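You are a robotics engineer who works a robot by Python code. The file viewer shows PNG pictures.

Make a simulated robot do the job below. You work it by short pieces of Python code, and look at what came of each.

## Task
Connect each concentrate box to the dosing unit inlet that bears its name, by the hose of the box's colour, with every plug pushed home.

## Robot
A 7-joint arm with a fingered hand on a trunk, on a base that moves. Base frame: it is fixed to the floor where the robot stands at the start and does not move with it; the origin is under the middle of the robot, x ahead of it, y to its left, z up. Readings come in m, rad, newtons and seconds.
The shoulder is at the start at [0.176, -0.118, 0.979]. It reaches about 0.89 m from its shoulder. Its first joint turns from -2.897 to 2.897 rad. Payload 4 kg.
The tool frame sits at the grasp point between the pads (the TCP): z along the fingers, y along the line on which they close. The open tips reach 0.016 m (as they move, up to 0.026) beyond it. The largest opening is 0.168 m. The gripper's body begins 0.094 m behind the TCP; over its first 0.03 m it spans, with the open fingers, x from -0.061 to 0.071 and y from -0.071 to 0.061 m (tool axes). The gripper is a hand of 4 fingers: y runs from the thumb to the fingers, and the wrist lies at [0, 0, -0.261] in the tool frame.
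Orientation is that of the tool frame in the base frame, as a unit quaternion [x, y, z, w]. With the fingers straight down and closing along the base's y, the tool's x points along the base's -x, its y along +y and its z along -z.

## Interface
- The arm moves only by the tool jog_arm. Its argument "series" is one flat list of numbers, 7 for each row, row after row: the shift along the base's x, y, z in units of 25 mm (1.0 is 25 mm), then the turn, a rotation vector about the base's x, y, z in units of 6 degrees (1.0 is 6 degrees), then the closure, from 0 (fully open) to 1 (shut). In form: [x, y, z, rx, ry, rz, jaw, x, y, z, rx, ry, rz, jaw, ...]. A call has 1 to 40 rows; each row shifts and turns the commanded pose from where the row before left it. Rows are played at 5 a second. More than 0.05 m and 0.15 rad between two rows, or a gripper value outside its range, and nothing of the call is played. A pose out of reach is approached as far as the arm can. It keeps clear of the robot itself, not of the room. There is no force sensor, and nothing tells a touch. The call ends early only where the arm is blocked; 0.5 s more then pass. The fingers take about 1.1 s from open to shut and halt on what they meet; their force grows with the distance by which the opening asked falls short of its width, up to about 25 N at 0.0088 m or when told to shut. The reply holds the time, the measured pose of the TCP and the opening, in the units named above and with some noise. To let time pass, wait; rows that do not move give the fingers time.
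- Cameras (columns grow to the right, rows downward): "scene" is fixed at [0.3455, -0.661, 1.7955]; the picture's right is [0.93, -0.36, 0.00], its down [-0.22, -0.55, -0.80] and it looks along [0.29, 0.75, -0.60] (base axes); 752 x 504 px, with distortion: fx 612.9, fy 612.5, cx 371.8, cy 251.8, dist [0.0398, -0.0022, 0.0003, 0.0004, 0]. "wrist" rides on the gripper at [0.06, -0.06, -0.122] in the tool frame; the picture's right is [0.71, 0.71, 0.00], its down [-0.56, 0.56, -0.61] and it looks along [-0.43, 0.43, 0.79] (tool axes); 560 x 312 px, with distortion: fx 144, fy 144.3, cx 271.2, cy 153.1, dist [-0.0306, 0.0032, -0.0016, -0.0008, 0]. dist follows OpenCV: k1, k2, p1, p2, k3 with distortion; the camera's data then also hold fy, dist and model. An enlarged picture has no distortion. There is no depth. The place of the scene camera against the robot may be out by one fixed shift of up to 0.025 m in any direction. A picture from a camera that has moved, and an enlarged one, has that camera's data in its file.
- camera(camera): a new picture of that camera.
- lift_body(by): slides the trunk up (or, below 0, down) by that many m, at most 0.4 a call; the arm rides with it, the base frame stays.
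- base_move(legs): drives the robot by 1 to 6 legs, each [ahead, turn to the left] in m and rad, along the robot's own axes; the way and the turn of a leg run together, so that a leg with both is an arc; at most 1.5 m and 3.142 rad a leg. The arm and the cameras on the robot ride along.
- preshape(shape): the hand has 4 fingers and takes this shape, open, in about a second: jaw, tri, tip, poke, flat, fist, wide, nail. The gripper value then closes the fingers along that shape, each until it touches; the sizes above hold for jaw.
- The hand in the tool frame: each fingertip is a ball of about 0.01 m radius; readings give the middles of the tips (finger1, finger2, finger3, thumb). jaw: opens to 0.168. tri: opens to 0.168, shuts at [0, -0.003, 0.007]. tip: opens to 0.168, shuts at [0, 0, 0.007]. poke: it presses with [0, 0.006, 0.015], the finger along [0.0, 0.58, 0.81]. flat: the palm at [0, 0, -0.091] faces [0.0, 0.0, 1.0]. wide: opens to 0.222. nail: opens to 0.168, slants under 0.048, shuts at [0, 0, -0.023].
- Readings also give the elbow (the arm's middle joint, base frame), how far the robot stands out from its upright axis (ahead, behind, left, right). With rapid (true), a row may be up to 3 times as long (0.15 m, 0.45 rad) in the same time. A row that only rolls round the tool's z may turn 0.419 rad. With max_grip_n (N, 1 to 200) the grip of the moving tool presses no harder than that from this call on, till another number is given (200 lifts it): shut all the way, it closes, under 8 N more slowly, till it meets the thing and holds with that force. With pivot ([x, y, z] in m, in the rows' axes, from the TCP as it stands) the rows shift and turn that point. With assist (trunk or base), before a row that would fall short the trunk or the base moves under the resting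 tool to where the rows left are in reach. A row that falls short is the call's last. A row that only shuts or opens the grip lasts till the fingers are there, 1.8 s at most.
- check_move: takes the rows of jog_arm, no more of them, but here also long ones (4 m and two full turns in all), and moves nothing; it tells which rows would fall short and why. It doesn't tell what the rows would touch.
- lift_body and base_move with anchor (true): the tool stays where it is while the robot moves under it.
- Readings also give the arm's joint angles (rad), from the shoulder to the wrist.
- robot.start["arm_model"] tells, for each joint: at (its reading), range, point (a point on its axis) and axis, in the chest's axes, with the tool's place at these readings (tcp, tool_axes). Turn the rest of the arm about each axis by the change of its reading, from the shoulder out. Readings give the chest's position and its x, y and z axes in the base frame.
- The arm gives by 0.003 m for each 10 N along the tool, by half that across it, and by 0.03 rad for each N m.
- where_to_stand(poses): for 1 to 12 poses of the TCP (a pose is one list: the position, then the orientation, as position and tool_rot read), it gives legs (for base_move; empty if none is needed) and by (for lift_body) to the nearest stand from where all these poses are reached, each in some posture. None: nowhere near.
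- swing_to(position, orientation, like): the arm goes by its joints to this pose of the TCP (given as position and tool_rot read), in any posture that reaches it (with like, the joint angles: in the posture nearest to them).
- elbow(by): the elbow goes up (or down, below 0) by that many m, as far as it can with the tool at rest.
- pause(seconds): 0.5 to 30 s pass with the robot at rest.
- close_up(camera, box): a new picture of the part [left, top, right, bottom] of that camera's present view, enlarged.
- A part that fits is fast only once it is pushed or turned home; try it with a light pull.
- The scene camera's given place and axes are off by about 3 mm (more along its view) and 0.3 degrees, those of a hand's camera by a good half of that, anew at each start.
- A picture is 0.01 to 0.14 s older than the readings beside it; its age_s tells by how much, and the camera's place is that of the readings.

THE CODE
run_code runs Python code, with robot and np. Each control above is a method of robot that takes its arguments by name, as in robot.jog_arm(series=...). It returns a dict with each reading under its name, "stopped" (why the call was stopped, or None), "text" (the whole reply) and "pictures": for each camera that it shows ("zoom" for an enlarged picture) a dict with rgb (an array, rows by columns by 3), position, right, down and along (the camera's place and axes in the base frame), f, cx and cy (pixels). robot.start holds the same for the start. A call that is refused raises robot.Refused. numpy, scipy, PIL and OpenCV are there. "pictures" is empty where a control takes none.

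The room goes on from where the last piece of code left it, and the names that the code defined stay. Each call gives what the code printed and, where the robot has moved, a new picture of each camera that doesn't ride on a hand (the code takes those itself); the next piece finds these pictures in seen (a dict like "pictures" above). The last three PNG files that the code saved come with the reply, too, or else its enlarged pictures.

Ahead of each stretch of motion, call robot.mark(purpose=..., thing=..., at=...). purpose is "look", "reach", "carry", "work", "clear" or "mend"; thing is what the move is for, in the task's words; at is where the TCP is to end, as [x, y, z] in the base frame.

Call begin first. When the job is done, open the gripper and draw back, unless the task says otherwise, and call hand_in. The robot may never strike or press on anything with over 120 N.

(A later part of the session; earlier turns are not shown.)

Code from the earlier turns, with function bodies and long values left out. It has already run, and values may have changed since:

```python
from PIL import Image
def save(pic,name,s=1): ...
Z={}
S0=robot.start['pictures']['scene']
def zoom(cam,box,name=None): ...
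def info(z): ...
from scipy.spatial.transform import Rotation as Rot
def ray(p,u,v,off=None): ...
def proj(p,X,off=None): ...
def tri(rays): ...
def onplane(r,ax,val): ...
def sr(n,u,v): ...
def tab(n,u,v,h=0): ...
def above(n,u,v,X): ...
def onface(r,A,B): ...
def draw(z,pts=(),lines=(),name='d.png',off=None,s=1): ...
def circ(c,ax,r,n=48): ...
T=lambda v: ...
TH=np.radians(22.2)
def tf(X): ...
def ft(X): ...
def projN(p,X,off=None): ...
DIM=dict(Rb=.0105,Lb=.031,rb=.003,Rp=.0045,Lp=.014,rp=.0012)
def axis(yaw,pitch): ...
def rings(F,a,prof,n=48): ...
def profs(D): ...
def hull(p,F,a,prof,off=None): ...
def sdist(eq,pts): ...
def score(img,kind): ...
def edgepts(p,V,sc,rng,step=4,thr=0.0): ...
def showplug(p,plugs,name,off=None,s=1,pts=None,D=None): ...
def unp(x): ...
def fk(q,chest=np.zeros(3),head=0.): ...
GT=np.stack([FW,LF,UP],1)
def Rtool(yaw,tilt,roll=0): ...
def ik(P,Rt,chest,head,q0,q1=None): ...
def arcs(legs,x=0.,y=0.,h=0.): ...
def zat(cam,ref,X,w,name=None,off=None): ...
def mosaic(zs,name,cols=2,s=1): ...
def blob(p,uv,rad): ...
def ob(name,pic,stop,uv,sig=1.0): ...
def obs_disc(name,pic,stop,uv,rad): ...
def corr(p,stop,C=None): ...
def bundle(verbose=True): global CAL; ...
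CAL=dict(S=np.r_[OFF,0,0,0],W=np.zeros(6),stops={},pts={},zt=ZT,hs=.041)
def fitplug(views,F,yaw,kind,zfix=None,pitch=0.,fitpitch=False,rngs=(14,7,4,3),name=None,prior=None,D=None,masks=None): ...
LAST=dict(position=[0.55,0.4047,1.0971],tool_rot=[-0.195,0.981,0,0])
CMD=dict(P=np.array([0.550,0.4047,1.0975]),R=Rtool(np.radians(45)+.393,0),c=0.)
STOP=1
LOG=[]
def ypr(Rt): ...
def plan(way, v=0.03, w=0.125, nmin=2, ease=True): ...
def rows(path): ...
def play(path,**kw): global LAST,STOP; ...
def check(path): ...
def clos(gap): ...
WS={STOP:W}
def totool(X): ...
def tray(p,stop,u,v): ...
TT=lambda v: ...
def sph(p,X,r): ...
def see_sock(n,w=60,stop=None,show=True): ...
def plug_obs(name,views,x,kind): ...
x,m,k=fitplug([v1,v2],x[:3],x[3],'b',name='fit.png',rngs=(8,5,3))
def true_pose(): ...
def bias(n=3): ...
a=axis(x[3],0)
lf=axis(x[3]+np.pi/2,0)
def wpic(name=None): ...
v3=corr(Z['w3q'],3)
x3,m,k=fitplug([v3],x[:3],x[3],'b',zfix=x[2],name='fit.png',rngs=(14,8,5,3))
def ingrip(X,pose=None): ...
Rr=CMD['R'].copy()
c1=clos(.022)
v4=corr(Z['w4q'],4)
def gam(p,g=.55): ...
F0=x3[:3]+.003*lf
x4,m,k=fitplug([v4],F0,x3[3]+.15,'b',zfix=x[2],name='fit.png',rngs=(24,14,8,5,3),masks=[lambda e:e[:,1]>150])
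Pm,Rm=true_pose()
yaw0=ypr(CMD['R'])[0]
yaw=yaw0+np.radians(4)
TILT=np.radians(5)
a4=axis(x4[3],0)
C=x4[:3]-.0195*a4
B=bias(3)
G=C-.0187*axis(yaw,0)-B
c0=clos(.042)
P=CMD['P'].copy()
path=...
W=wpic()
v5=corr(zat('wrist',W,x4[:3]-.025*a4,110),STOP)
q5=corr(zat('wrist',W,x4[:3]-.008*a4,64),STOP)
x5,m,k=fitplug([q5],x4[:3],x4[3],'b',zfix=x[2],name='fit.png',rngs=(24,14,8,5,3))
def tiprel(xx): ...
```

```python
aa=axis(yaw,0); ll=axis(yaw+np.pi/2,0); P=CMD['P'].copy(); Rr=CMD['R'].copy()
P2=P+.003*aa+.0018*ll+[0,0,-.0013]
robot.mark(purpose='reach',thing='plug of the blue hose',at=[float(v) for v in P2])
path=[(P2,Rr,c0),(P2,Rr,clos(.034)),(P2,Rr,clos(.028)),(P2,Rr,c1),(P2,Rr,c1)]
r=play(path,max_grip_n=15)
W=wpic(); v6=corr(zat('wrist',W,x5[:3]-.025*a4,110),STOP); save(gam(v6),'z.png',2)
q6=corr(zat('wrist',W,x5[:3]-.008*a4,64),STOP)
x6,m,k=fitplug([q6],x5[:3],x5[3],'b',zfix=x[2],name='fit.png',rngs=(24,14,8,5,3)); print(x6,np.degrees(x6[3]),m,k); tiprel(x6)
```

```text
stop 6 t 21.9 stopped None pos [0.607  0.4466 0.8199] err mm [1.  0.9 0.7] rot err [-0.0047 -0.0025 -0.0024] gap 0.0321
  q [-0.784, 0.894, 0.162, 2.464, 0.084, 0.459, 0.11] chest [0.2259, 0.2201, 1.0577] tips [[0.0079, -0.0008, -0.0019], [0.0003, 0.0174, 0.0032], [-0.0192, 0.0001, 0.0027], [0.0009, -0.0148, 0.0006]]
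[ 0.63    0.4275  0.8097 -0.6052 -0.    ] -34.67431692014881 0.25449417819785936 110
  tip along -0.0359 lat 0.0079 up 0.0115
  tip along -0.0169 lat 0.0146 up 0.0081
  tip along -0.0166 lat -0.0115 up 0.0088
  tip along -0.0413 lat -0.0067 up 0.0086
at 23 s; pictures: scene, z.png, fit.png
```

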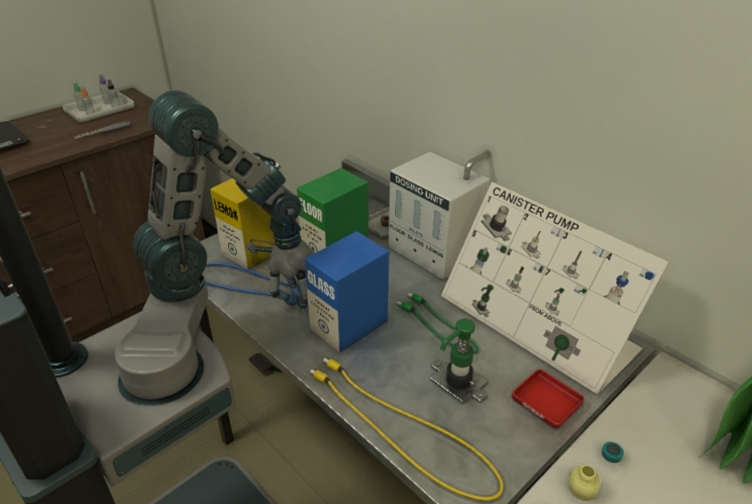

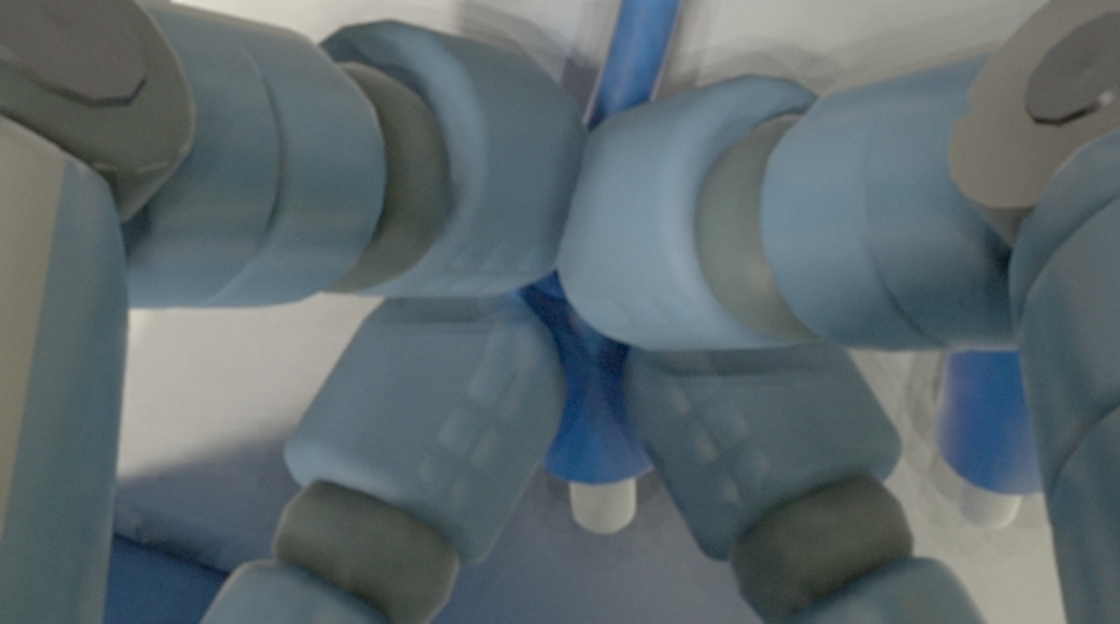

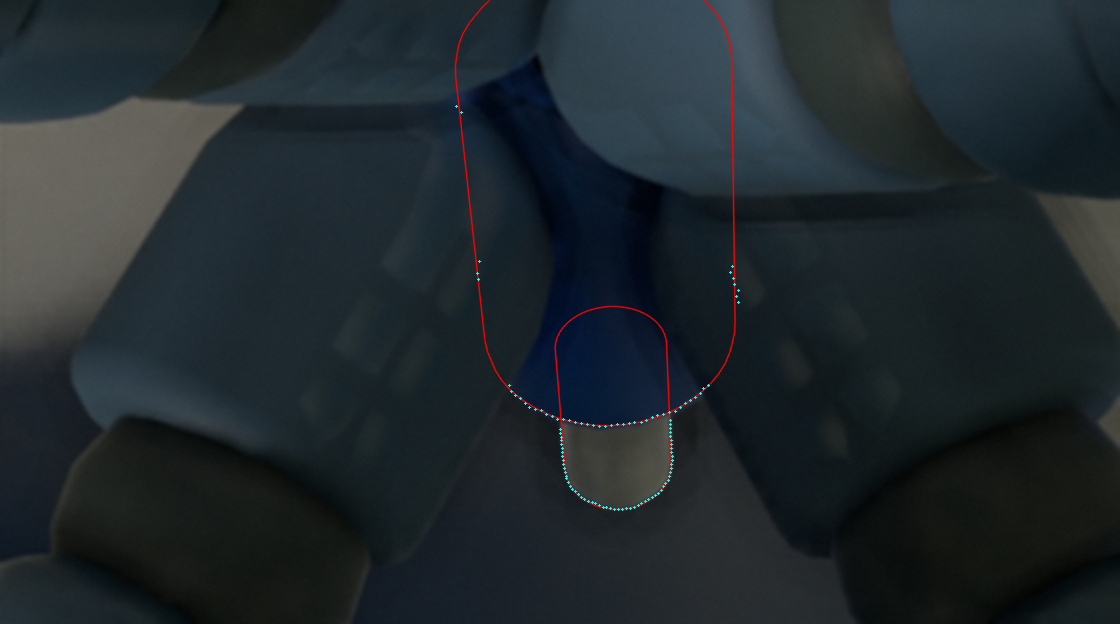

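```python
P=CMD['P'].copy()
robot.mark(purpose='carry',thing='plug of the blue hose',at=[float(v) for v in CAL['pts']['Gbox']-.06*axis(TH,0)+[0,0,.01]])
path=[(P+[0,0,z],Rr,c1) for z in (.003,.009,.016,.02)]
r=play(path)
W=wpic(); v7=corr(zat('wrist',W,x5[:3]-.025*a4+[0,0,.02],110),STOP); save(gam(v7),'z.png',2)
Z['s7h']=zat('scene',corr(S0,'S'),CMD['P']+[0,0,.0],70); save(gam(Z['s7h'],.7),'z2.png',1)
```

```text
stop 7 t 24.9 stopped None pos [0.6053 0.4455 0.8395] err mm [-0.7 -0.2  0.3] rot err [-0.0018 -0.0023 -0.0038] gap 0.0321
  q [-0.869, 1.014, 0.129, 2.407, 0.084, 0.548, 0.068] chest [0.2258, 0.2203, 1.0577] tips [[0.0072, -0.0006, -0.0018], [0.0003, 0.0174, 0.0032], [-0.0192, 0.0001, 0.0027], [0.0009, -0.0148, 0.0006]]
at 27 s; pictures: scene, z.png, z2.png
```

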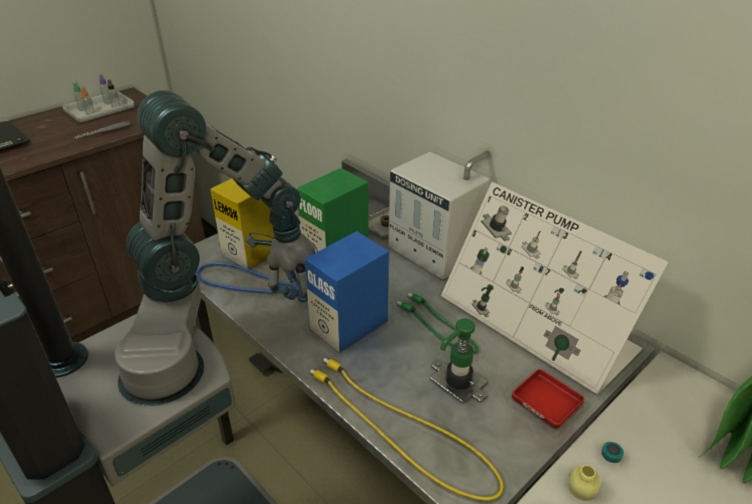

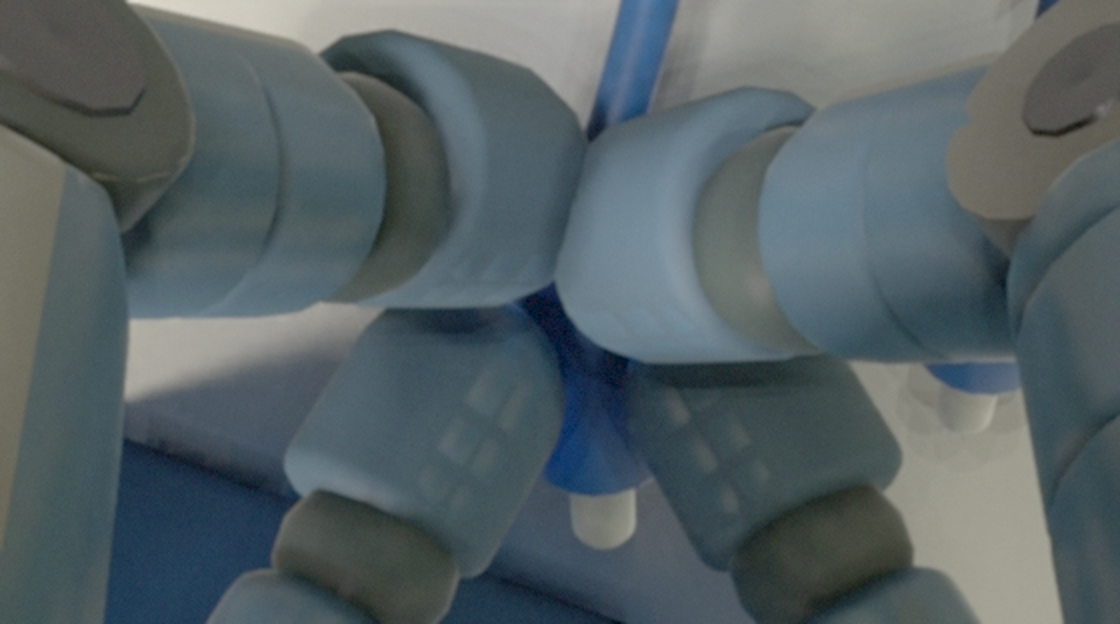

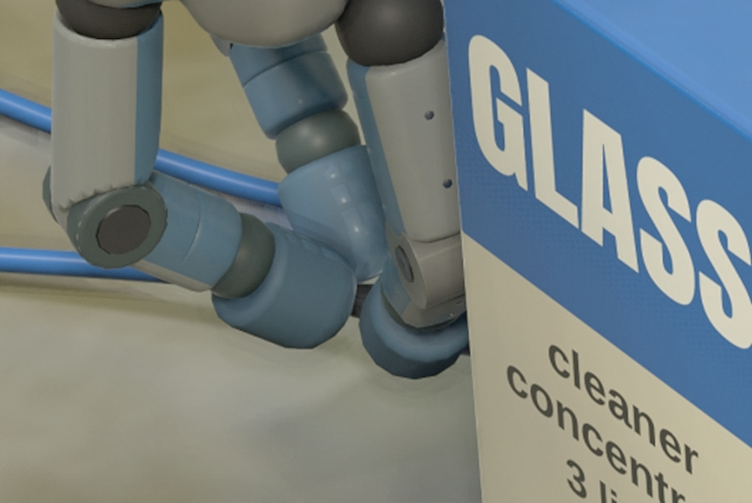

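```python
pose7=true_pose()
pF=np.array([.0345,.0017,-.0135])
def tcp_for(F,yaw,tilt,pF):
    return np.array(F)-Rtool(yaw,tilt)@GT@pF
SG=CAL['pts']['Gbox']; n=axis(TH,0)
for back in (0,.04,.07,.10):
    sh=n*back
    way=[(ft([.635,.17,.865])+sh,np.radians(-15),np.radians(8),c1),(tcp_for(SG-.045*n,TH,np.radians(12),pF)+sh,TH,np.radians(12),c1),(tcp_for(SG,TH,np.radians(28),pF)+sh,TH,np.radians(28),c1),(tcp_for(SG-.03*n,TH,np.radians(28),pF)+sh,TH,np.radians(28),c1)]
    print(back); check(plan(way))
    ch=np.array(LAST['chest position']); q0=np.array(LAST['joint angles'])
    for w_ in way:
        q,e=ik(w_[0],Rtool(w_[1],w_[2]),ch,.393,q0); q0=q; print('   ',q.round(2),round(e,3))
```

```text
0
14 rows: would fall short: row 13, 14 (row 13: joint 2, 4 at its end (1 is at the shoulder); short by 0.011 m and 0.0 rad; the last pose is in reach with the trunk moved by -0.05 m; with assist the robot looks for a place from which the rows are in reach)
fingertips at the last pose, as now bent (base frame): [[0.554, 0.278, 0.84], [0.568, 0.292, 0.844], [0.578, 0.268, 0.844], [0.556, 0.262, 0.835]]
    [-1.23  1.62 -0.11  2.57  0.04  0.55 -0.54] 0.0
    [-1.16  2.26  0.12  2.38 -0.22  0.53 -1.76] 0.0
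    [-1.04  2.36  0.2   2.51 -0.49  0.27 -1.93] 0.0
    [-0.92  2.36  0.14  2.57 -0.47  0.35 -2.04] 1.159
0.04
14 rows: every row is in reach
fingertips at the last pose, as now bent (base frame): [[0.591, 0.293, 0.84], [0.605, 0.307, 0.844], [0.615, 0.283, 0.844], [0.594, 0.277, 0.835]]
    [-1.    1.31 -0.11  2.57  0.06  0.55 -0.47] 0.0
    [-0.77  1.85  0.    2.53 -0.21  0.49 -1.75] 0.0
    [-0.82  2.06  0.16  2.57 -0.47  0.22 -1.87] 0.0
    [-0.91  2.25  0.16  2.57 -0.49  0.26 -1.95] 0.0
0.07
14 rows: every row is in reach
fingertips at the last pose, as now bent (base frame): [[0.619, 0.305, 0.84], [0.632, 0.318, 0.844], [0.643, 0.294, 0.844], [0.621, 0.289, 0.835]]
    [-0.84  1.06 -0.09  2.55  0.07  0.56 -0.39] 0.0
    [-0.62  1.59 -0.02  2.57 -0.19  0.47 -1.65] 0.0
    [-0.73  1.86  0.16  2.57 -0.45  0.18 -1.78] 0.0
    [-0.82  2.06  0.16  2.57 -0.47  0.22 -1.87] 0.0
0.1
14 rows: every row is in reach
fingertips at the last pose, as now bent (base frame): [[0.646, 0.316, 0.84], [0.66, 0.33, 0.844], [0.671, 0.306, 0.844], [0.649, 0.3, 0.835]]
    [-0.82  1.   -0.    2.45  0.08  0.57 -0.36] 0.0
    [-0.5   1.35 -0.03  2.57 -0.17  0.46 -1.54] 0.0
    [-0.62  1.64  0.15  2.57 -0.41  0.14 -1.68] 0.0
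    [-0.73  1.86  0.16  2.57 -0.45  0.18 -1.78] 0.0
at 32 s; pictures: scene
```

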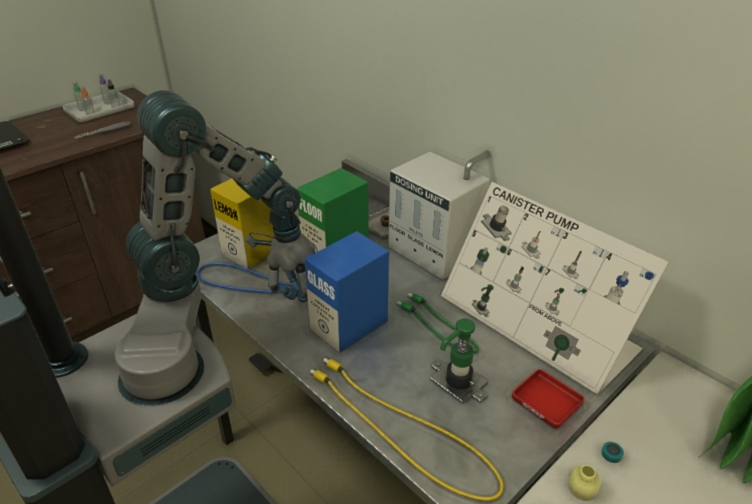

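```python
def basemove(legs,**kw):
    global LAST,STOP
    old=LAST; r=robot.base_move(legs=legs,**kw); LAST=r; STOP+=1
    Pm=np.array(r['position']);Rm=Rot.from_quat(r['tool_rot']).as_matrix()
    if not kw.get('anchor'):
        h=lambda r:np.arctan2(r['chest axes'][0][1],r['chest axes'][0][0])
        Rz=Rot.from_euler('z',h(r)-h(old)).as_matrix()
        CMD['P']=Rz@(CMD['P']-old['chest position'])+np.r_[r['chest position'][:2],old['chest position'][2]]; CMD['R']=Rz@CMD['R']
    LOG.append((STOP,CMD['P'].copy(),CMD['R'].copy(),Pm,Rm,r))
    print('stop',STOP,r['stopped'],Pm,((Pm-CMD['P'])*1000).round(1),r['robot x, y, heading'],r['fingertips'],r['finger_gap'])
    return r
r=basemove([[-.07,0.]])
W=wpic()
def plug_world(pF,pose=None):
    P,R=pose or true_pose(); return P+R@GT@pF
Fw=plug_world(pF)
Z['w8q']=zat('wrist',W,Fw,50); Z['s8q']=zat('scene',corr(S0,'S'),Fw-.008*axis(yaw,0),44)
save(gam(Z['w8q']),'z.png',2); save(gam(Z['s8q'],.7),'z2.png',1.5)
```

```text
stop 8 None [0.5425 0.4179 0.8375] [-1.3 -0.7 -1.7] [0.162, 0.1918, 0.39] [[0.0072, -0.0006, -0.0018], [0.0003, 0.0174, 0.0032], [-0.0192, 0.0001, 0.0027], [0.0009, -0.0148, 0.0006]] 0.0321
at 37 s; pictures: scene, z.png, z2.png
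```

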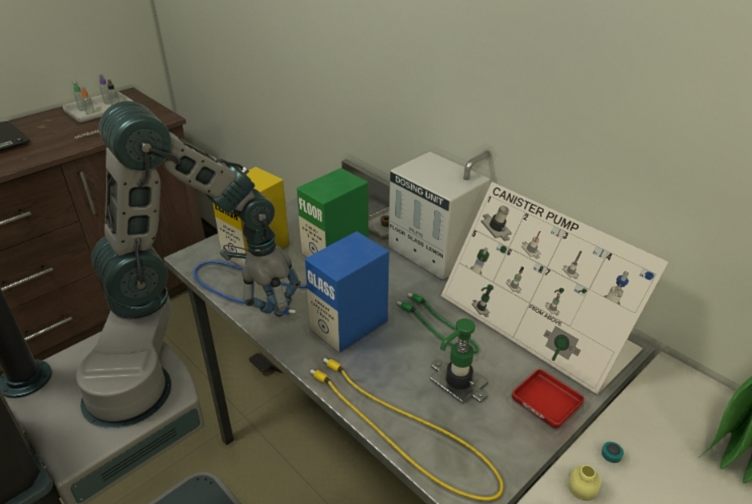

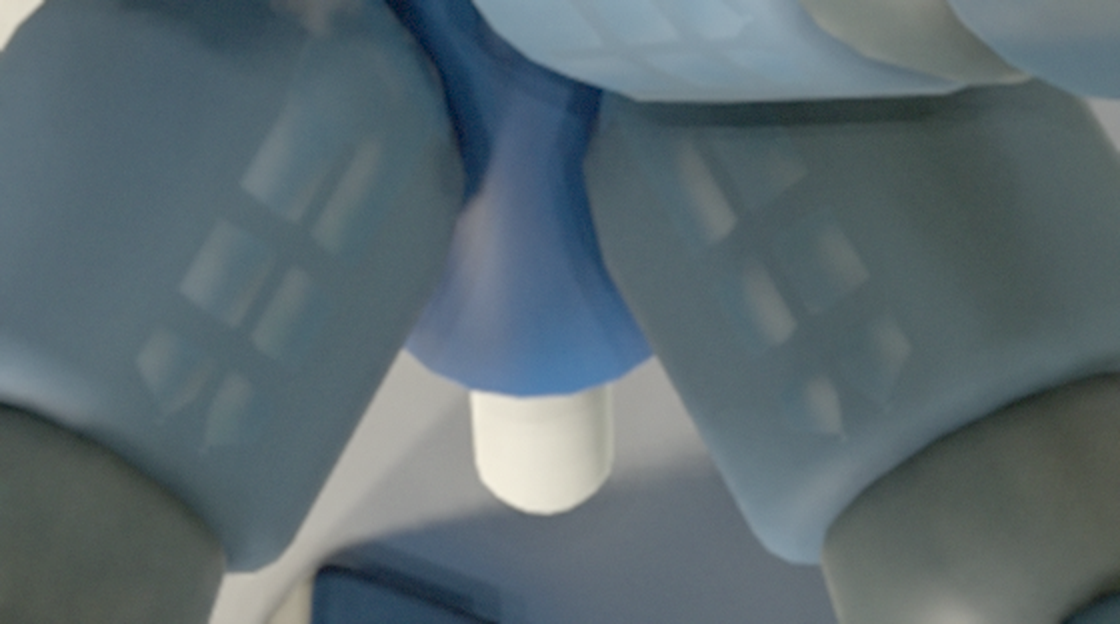

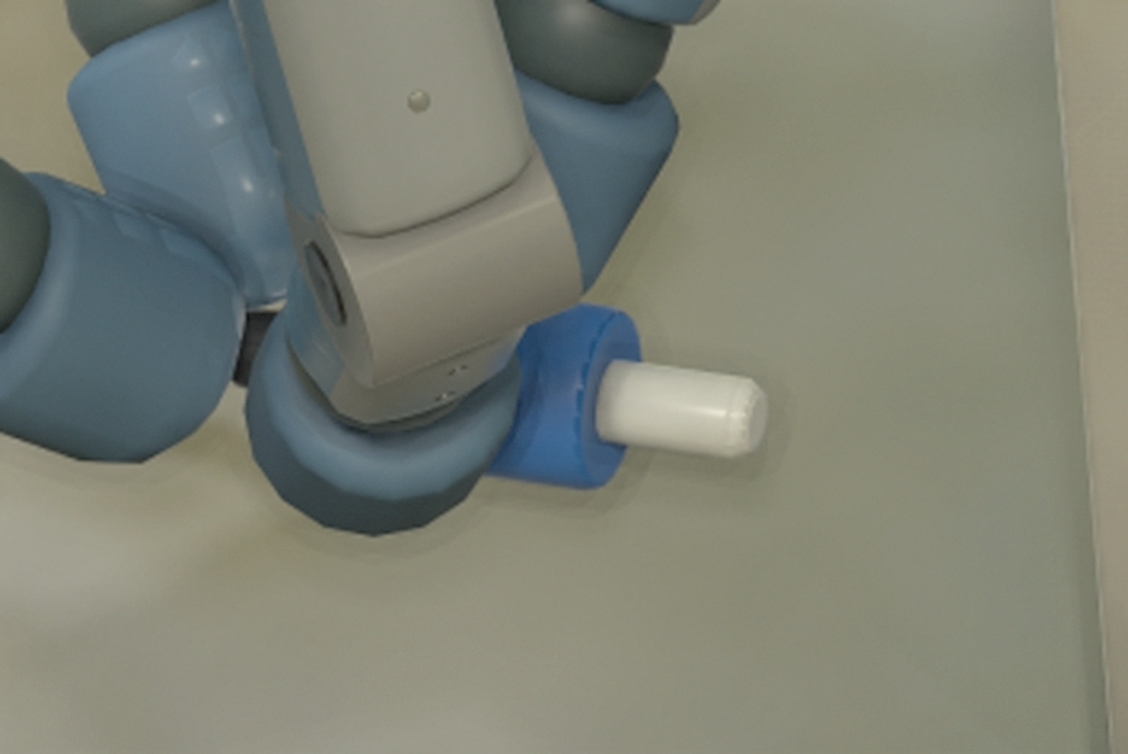

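```python
save(gam(W,.7),'w.png',2)
ims=[]; cand={}
for nme in ('Fbox','Fin','Gbox','Lbox'):
    try:
        z,c,im=see_sock(nme); cand[nme]=(z,c); ims.append(im)
    except Exception as e: print(nme,e)
mosaic(ims,'m.png',2,1)
```

```text
Fbox pred [281.  154.8] seen [285.9 150.9] area 6663 rad 39.1
Fin pred [276.7 152.7] seen [279.  152.1] area 1737 rad 20.6
Gbox pred [279.1 155.1] seen [277.2 153.7] area 672 rad 27.3
Lbox index -1 is out of bounds for axis 0 with size 0
at 40 s; pictures: w.png, m.png
```

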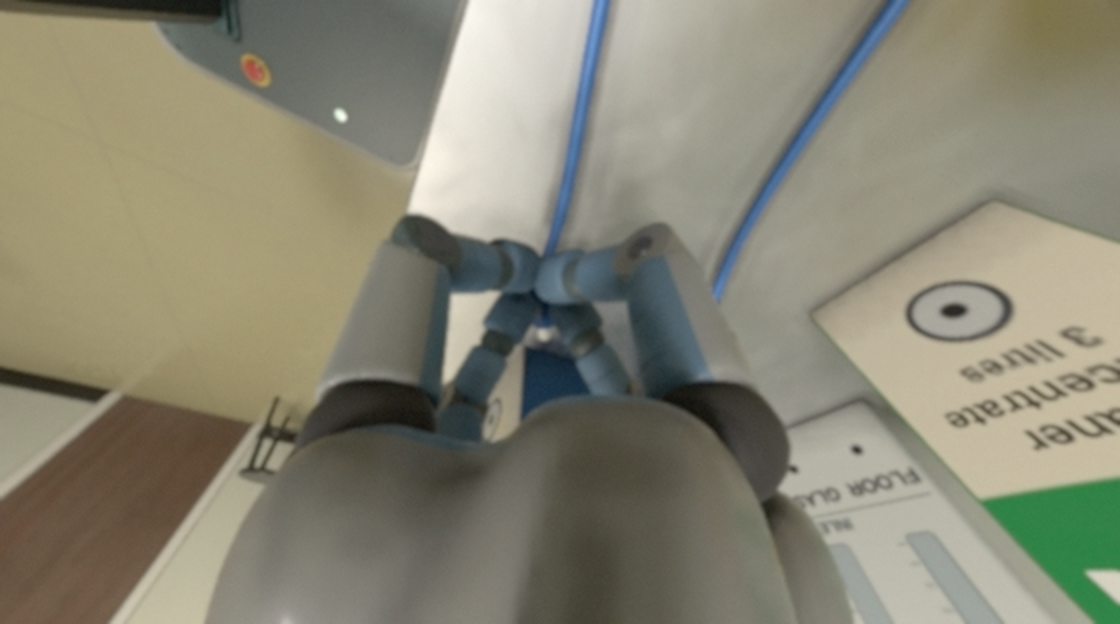

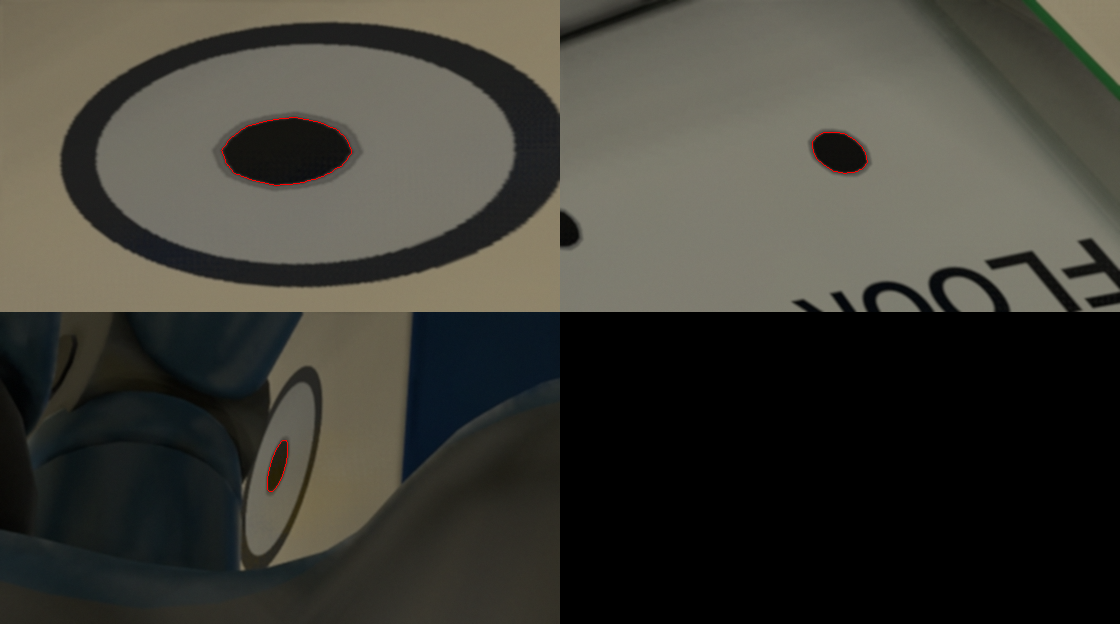

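```python
for nme in ('Fbox','Fin','Gbox'): ob(nme,cand[nme][0],8,cand[nme][1],.7)
bundle()
Fw=plug_world(pF)
vs=[corr(Z['w8q'],8),corr(Z['s8q'],'S')]
print([proj(v,Fw) for v in vs])
F0=tri([ray(vs[0],545/2,310/2),ray(vs[1],612/1.5,400/1.5)]); print(F0)
x8,m,k=fitplug(vs,F0[0],yaw+.03,'b',fitpitch=True,name='fit.png',rngs=(20,12,8,5,3),masks=[lambda e:e[:,1]>178,lambda e:e[:,0]>345]); print(x8,np.degrees(x8[3:]),m,k); tiprel(x8)
def inhand(xx):
    P,R=true_pose(); f=GT.T@R.T@(xx[:3]-P); d=GT.T@R.T@axis(xx[3],xx[4])
    print('in hand: F',f,'yaw %.1f pitch %.1f'%(np.degrees(np.arctan2(d[1],d[0])),np.degrees(np.arcsin(d[2])))); return f,d
pF,pA=inhand(x8)
Z['s8h']=zat('scene',corr(S0,'S'),Fw+[0,0,.04],110); save(gam(Z['s8h'],.7),'z2.png',2)
```

```text
S [ 0.0148  0.001  -0.0117 -0.0003 -0.0016  0.0012] W [-0.0011  0.0004  0.0008  0.001  -0.0007 -0.001 ] zt 0.8010 +- 0.0014 hs 0.0438 +- 0.0006 cost 9.1
Gbox [0.6214 0.3018 0.8449] [0.6894 0.0446 0.8449]
Lbox [0.4901 0.6632 0.8448] [0.7043 0.4288 0.8448]
Fbox [0.6848 0.59   0.8449] [0.857  0.2875 0.8449]
Fin [0.904  0.5482 0.8449] [1.0441 0.166  0.8449]
Gin [0.9285 0.4878 0.8449] [1.0439 0.1008 0.8449]
Lin [0.953  0.4274 0.8449] [1.0438 0.0357 0.8449]
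[]
[array([294.5436, 158.7777]), array([434.681 , 262.2006])]
(array([0.5683, 0.3967, 0.8287]), [0.00046313519670884294, 0.0004631351967086873])
[ 0.5682  0.3965  0.8284 -0.6122  0.0487] [-35.0783   2.7894] 0.4692754033265203 256
  tip along -0.0379 lat 0.0077 up 0.0123
  tip along -0.0197 lat 0.0148 up 0.0080
  tip along -0.0193 lat -0.0113 up 0.0087
  tip along -0.0440 lat -0.0066 up 0.0097
in hand: F [ 0.0321 -0.0013 -0.0122] yaw 2.5 pitch -2.5
at 42 s; pictures: z2.png
```

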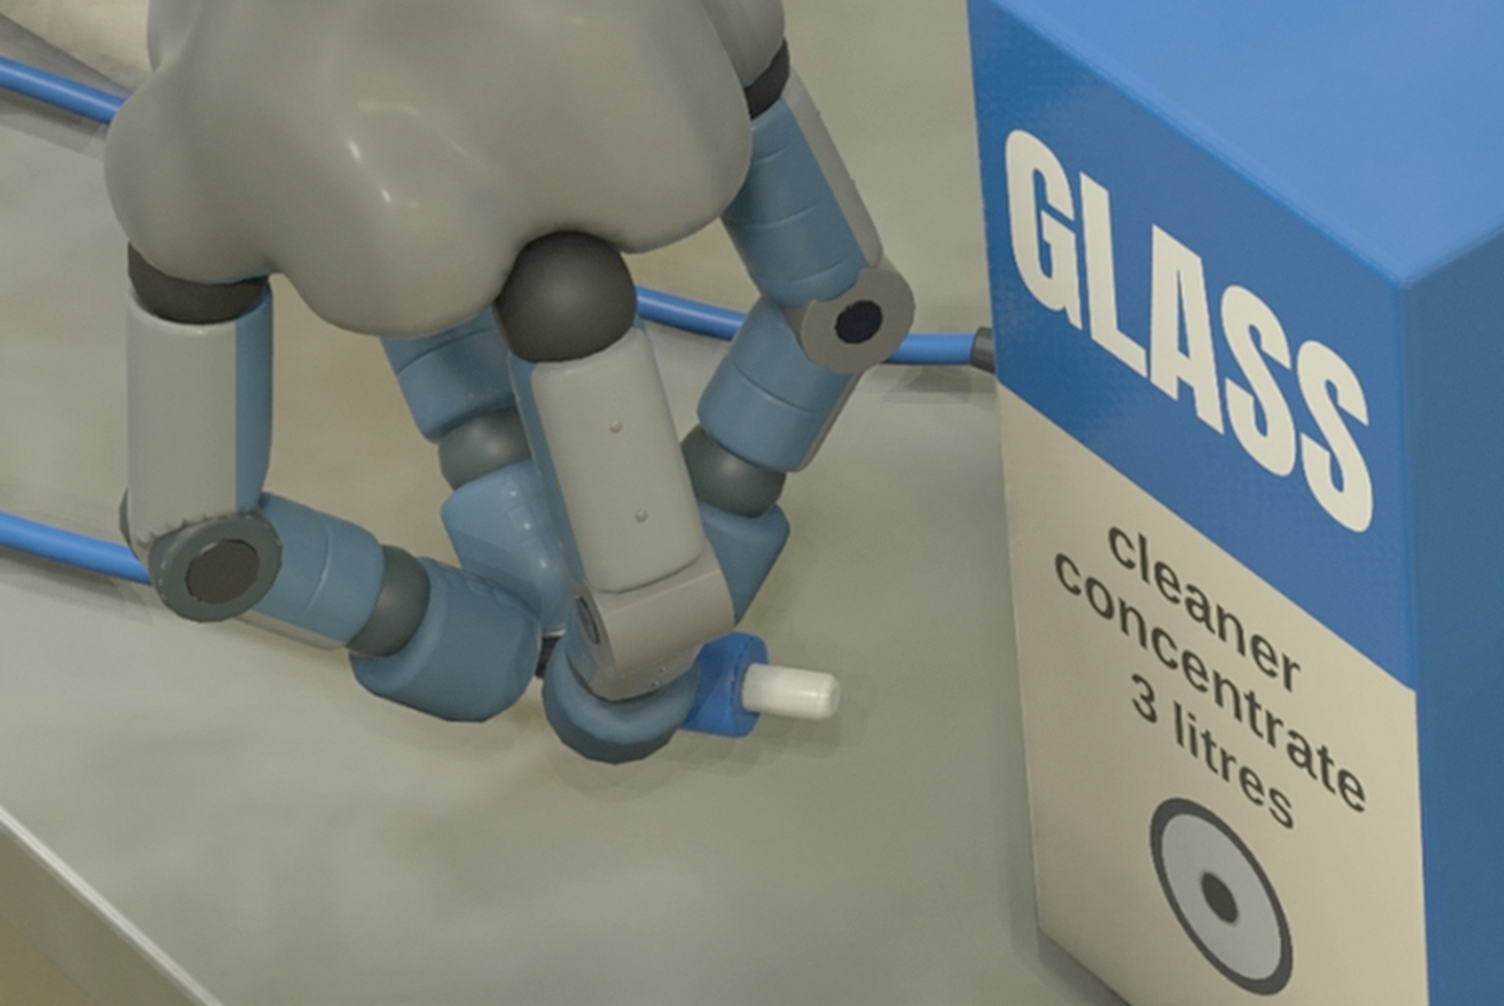

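View /workdir/runs/start0/fit.png

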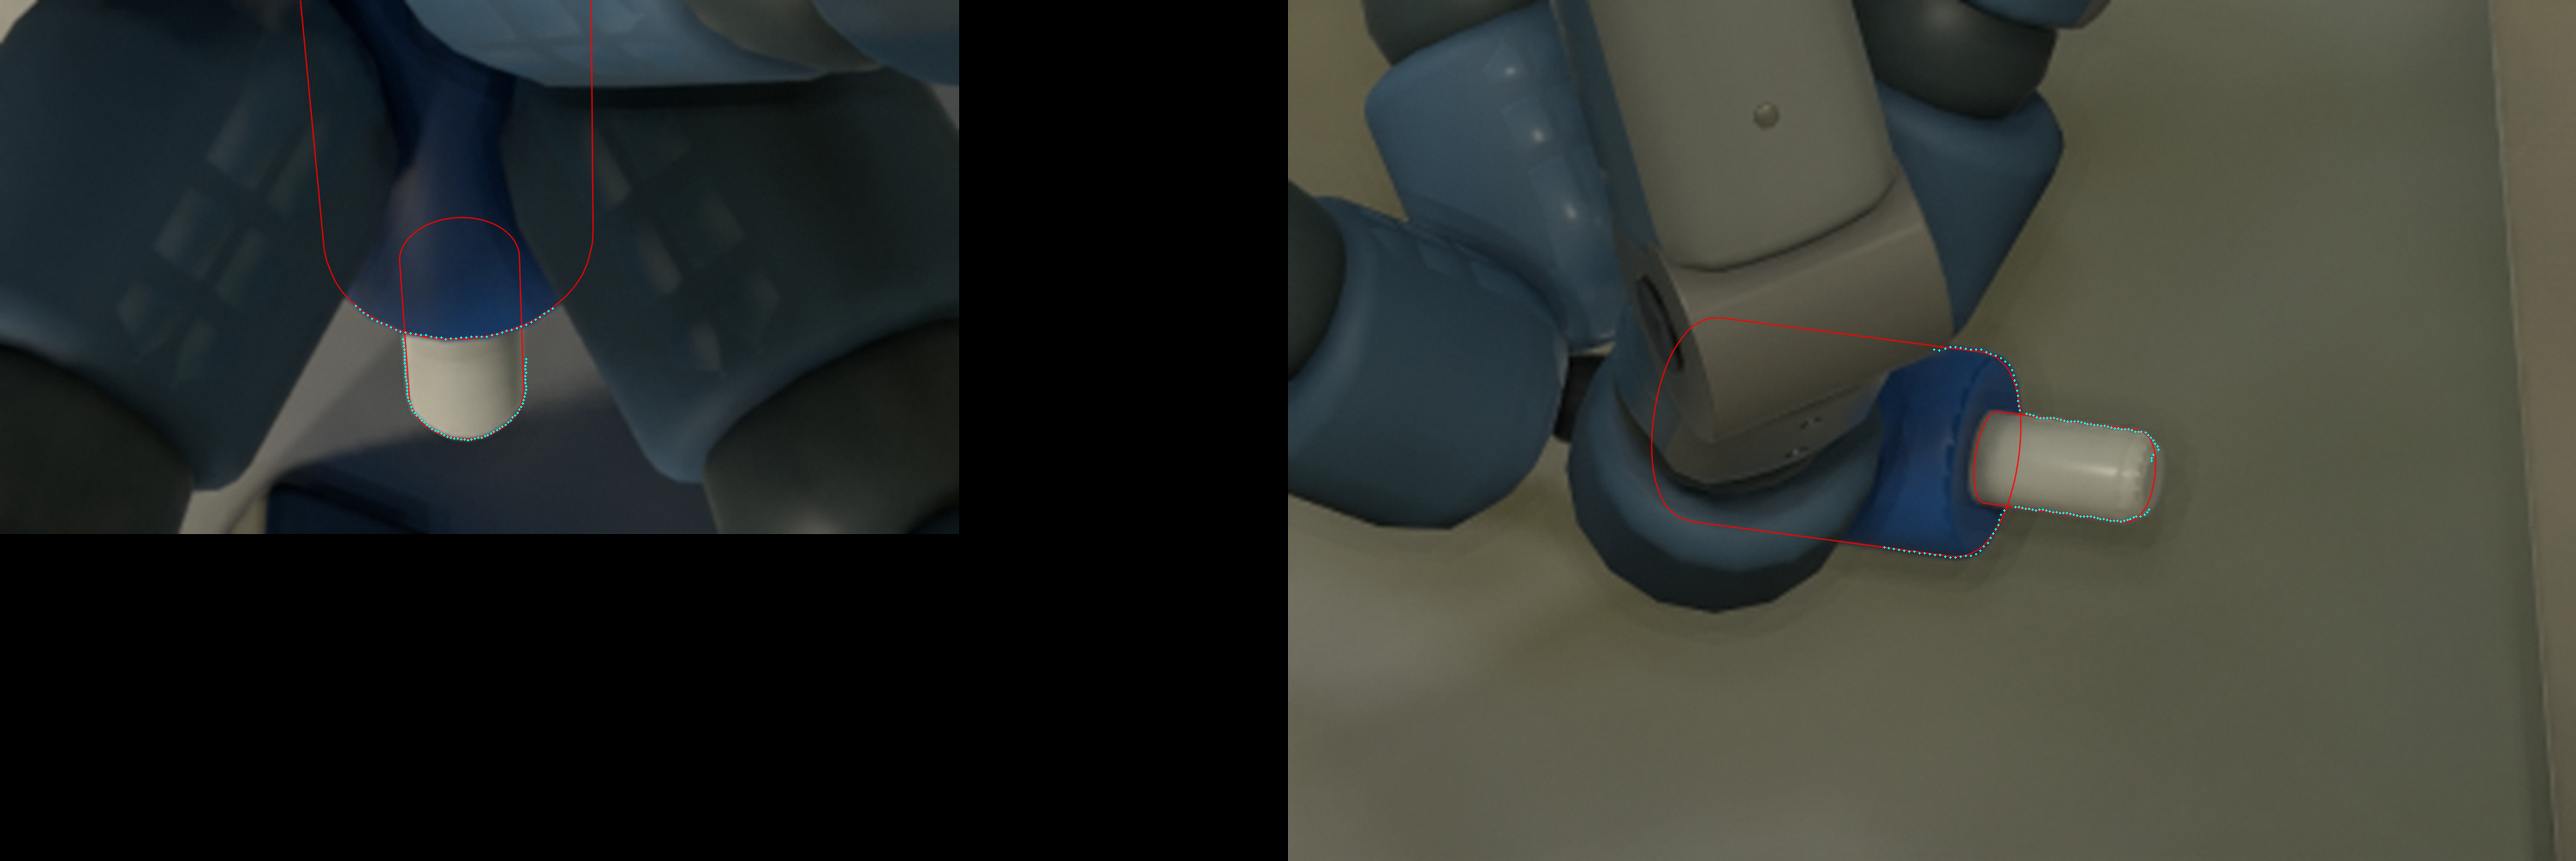

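```python
Pm,Rm=true_pose()
h=Z['s8h']
for xx in (-.009,-.010,-.011): print('f2 disc',onplane(tray(h,'S',858/2,321/2),0,xx))
for yy in (-.009,-.011): print('f3 disc',onplane(tray(h,'S',587/2,616/2),1,yy))
print('thumb disc',onplane(tray(h,'S',221/2,571/2),0,.010))
print('f3 base',onplane(tray(h,'S',566/2,297/2),1,0),'f2 ball',onplane(tray(h,'S',735/2,470/2),0,0))
print('f2 rim',onplane(tray(h,'S',914/2,312/2),0,-.010))
print('f3 corner',onplane(tray(h,'S',735/2,625/2),1,.010),onplane(tray(h,'S',620/2,676/2),1,-.010))
```

```text
f2 disc [-0.009   0.0564 -0.0414]
f2 disc [-0.01    0.0561 -0.0422]
f2 disc [-0.011   0.0558 -0.043 ]
f3 disc [-0.0475 -0.009  -0.0348]
f3 disc [-0.0558 -0.011  -0.0416]
thumb disc [ 0.01   -0.0537 -0.026 ]
f3 base [-0.0437  0.     -0.0941] f2 ball [ 0.      0.0328 -0.0141]
f2 rim [-0.01    0.066  -0.0397]
f3 corner [-0.0655  0.01   -0.0364] [-0.0645 -0.01   -0.0346]
at 42 s; pictures: none, as the robot has not moved
```

```python
DIM.update(Lp=.0140)
pT=pF+pA*DIM['Lp']   # pin tip in the grip frame
def cmd_for(Tip,yaw,tilt,p=None,B=None):
    return np.array(Tip)-Rtool(yaw,tilt)@GT@(pT if p is None else p)-(np.zeros(3) if B is None else B)
def rbias(n=4): return np.mean([Rot.from_matrix(l[4]@l[2].T).as_rotvec() for l in LOG[-n:]],0)
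print(bias(4),rbias())
SG=CAL['pts']['Gbox']; NY=np.radians(22.3); n=axis(NY,0)
yw=NY-np.radians(1); tl=np.radians(12)
Ppre=cmd_for(SG-.02*n,yw,tl,B=bias(4))
robot.mark(purpose='carry',thing='plug of the blue hose to the GLASS box',at=[float(v) for v in Ppre])
path=plan([(ft([.610,.125,.852]),np.radians(-10),np.radians(8),c1),(ft([.605,.058,.851]),yw-.05,tl,c1),(Ppre,yw,tl,c1)],v=.018,w=.11)
r=play(path)
W=wpic(); save(gam(W,.7),'w.png',2)
z,c,im=see_sock('Gbox',70); save(gam({'rgb':im}),'z.png',2); cand=(z,c)
Z['s9']=zat('scene',corr(S0,'S'),SG-.02*n+[0,0,.015],80); save(gam(Z['s9'],.7),'z2.png',1.5)
```

```text
[-0.0003  0.0003 -0.0001] [-0.0036 -0.0021 -0.0036]
stop 9 t 45.3 stopped None pos [0.5569 0.2774 0.8463] err mm [-1.6  0.2 -1.7] rot err [-0.0023 -0.0022 -0.0059] gap 0.0322
  q [-1.03, 1.908, 0.209, 2.281, -0.182, 0.503, -1.539] chest [0.1622, 0.1951, 1.0588] tips [[0.0072, -0.0006, -0.0018], [0.0003, 0.0174, 0.0032], [-0.0192, 0.0001, 0.0027], [0.0009, -0.0148, 0.0006]]
Gbox pred [279.1 157.1] seen [277.2 160.3] area 1868 rad 28.4
at 48 s; pictures: scene, w.png, z.png, z2.png
```

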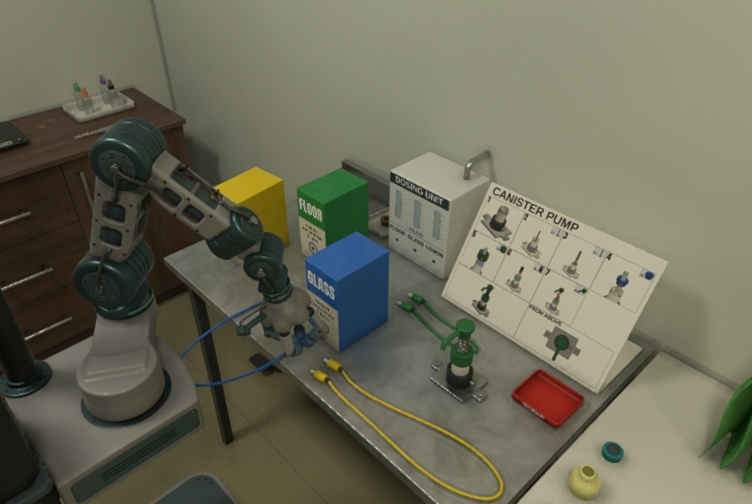

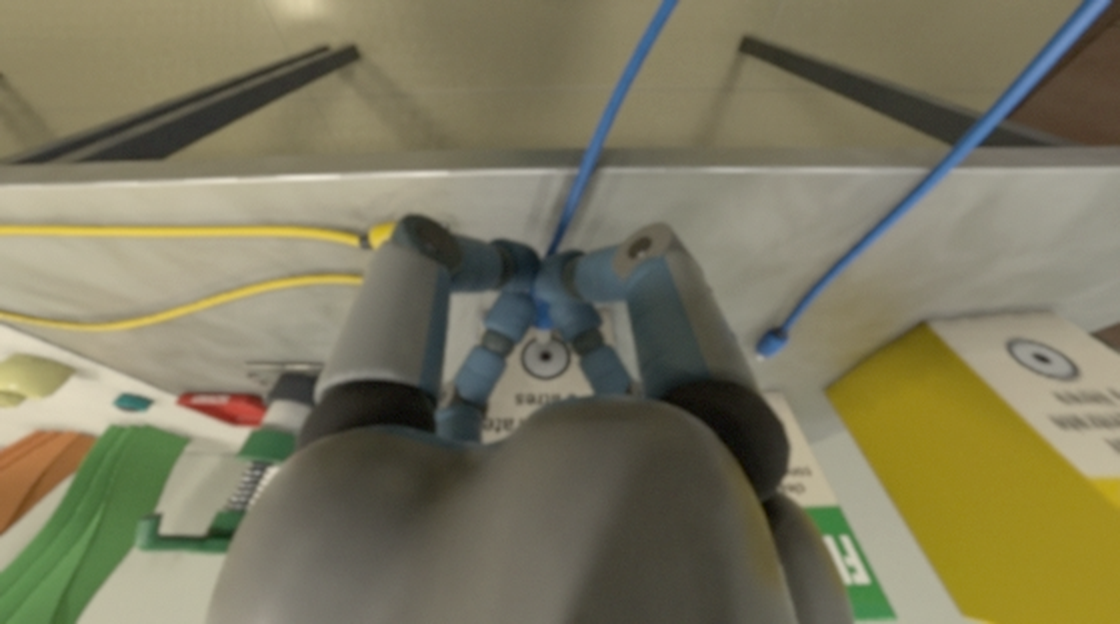

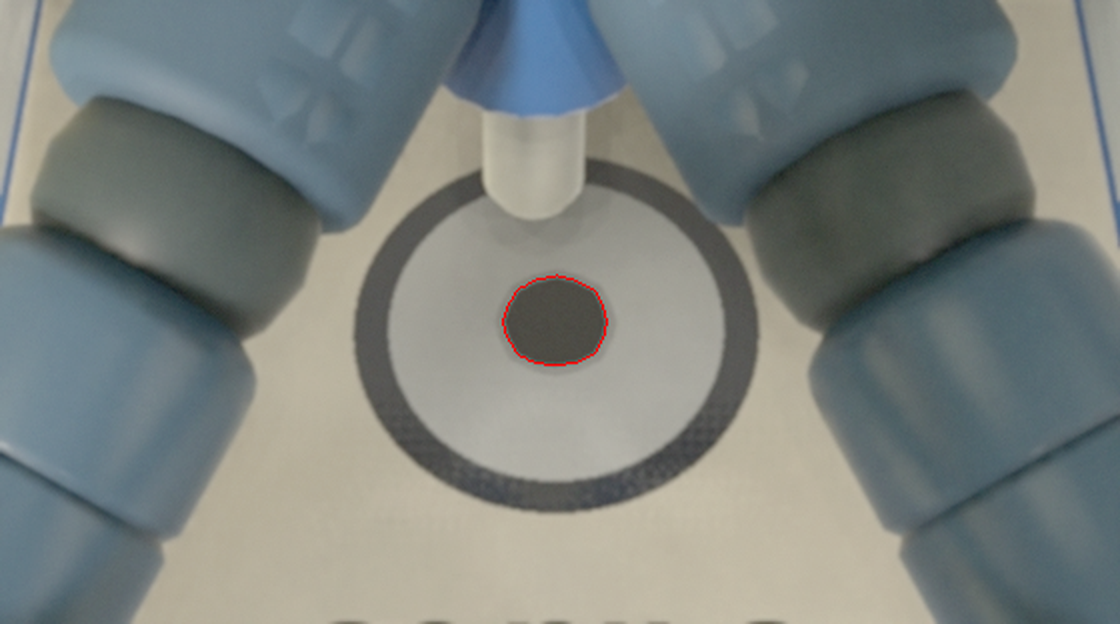

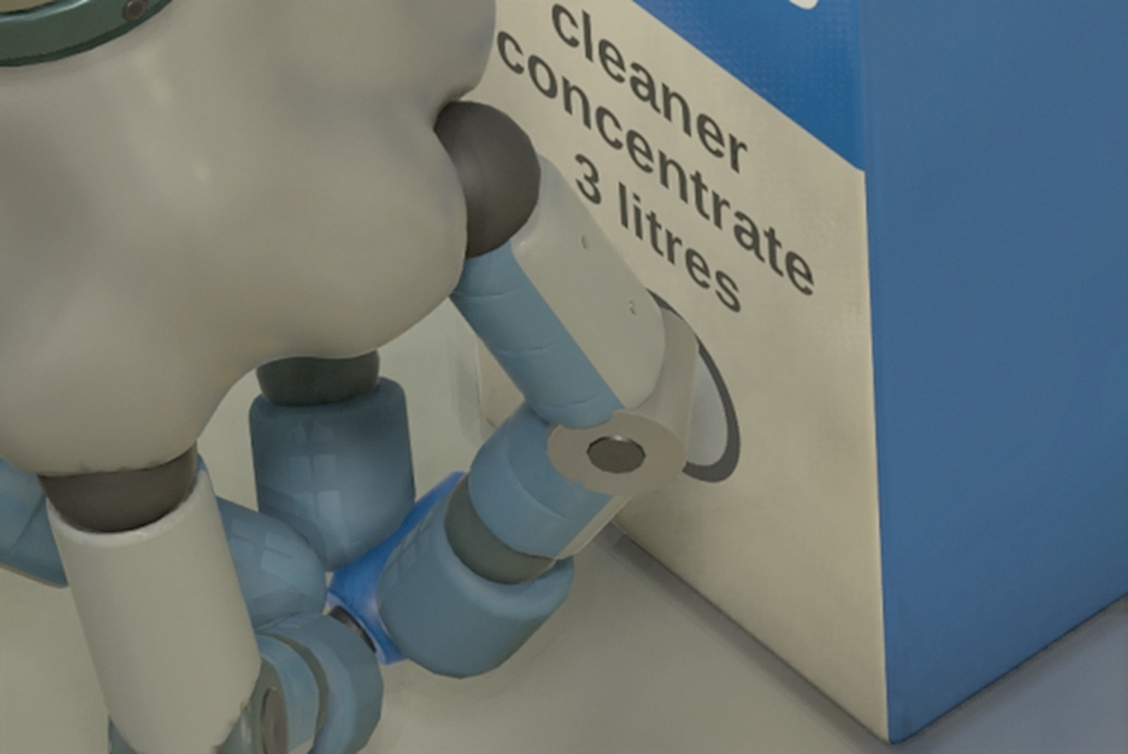

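```python
ob('Gbox',cand[0],STOP,cand[1],.7)
z,c,im=see_sock('Lbox',60); ob('Lbox',z,STOP,c,.7)
bundle()
def pose_from_inhand(pF,pA):
    P,R=true_pose(); F=P+R@GT@pF; d=R@GT@pA; return np.r_[F,np.arctan2(d[1],d[0]),np.arcsin(d[2])]
def refit_hand(kind,name='fit.png',rngs=(14,8,5,3),w=50,extra=None,sd_up=.0001,sd_fw=.002,sd_p=.03):
    # wrist-only refit: height in the hand is held by a prior
    x0=pose_from_inhand(pF,pA); P,R=true_pose(); W=corr(WS[STOP],STOP)
    v=corr(zat('wrist',W,x0[:3],w),STOP); y0=proj(v,x0[:3]-.004*axis(*x0[3:]))[1]
    Q0=pF-.019*pA
    def prior(x):
        Q=GT.T@R.T@(x[:3]-.019*axis(x[3],x[4])-P); return [(Q[2]-Q0[2])/sd_up,(Q[0]-Q0[0])/sd_fw*.5,(Q[1]-Q0[1])/.0003*.5,(x[4]-x0[4])/sd_p*.5]
    x,m,k=fitplug([v],x0[:3],x0[3],kind,pitch=x0[4],fitpitch=True,name=name,rngs=rngs,prior=prior,masks=[lambda e:e[:,1]>y0+55])
    print('fit',x[:3],np.degrees(x[3:]).round(1),round(m,2),k); return x
x9=refit_hand('b'); f9,a9=inhand(x9)
def vs_sock(xx,nme,NY):
    S=CAL['pts'][nme]; T=xx[:3]+DIM['Lp']*axis(xx[3],xx[4]); d=T-S
    print('tip vs socket mm: along %.1f left %.1f up %.1f | yaw %.1f pitch %.1f'%(1000*d@axis(NY,0),1000*d@axis(NY+np.pi/2,0),1000*d[2],np.degrees(xx[3]-NY),np.degrees(xx[4]))); return T
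T9=vs_sock(x9,'Gbox',NY)
showplug(corr(Z['s9'],'S'),[(x9[:3],axis(*x9[3:]))],'z2.png',s=1.5)
Image.open('fit.png').save('fit2.png')
```

```text
Lbox pred [283.7 152.9] seen [272.9 160.2] area 2379 rad 28.3
S [ 0.0146  0.0011 -0.0121  0.     -0.0019  0.0011] W [-0.0009  0.0004  0.0005  0.0008 -0.0007 -0.0016] zt 0.8012 +- 0.0013 hs 0.0439 +- 0.0006 cost 10.1
Gbox [0.6215 0.3019 0.8452] [0.6895 0.0447 0.8452]
Lbox [0.4903 0.6632 0.8452] [0.7046 0.4287 0.8452]
Fbox [0.685  0.5903 0.845 ] [0.8572 0.2877 0.845 ]
Fin [0.9041 0.5485 0.8451] [1.0444 0.1662 0.8451]
Gin [0.9286 0.488  0.8451] [1.0442 0.101  0.8451]
Lin [0.9531 0.4277 0.8451] [1.044  0.0358 0.8451]
[]
fit [0.5884 0.2871 0.8428] [20.9 15.2] 0.74 146
in hand: F [ 0.0319 -0.0024 -0.0103] yaw -0.2 pitch 3.1
tip vs socket mm: along -22.7 left -1.5 up 1.3 | yaw -1.4 pitch 15.2
at 52 s; pictures: fit.png, z2.png, fit2.png
```

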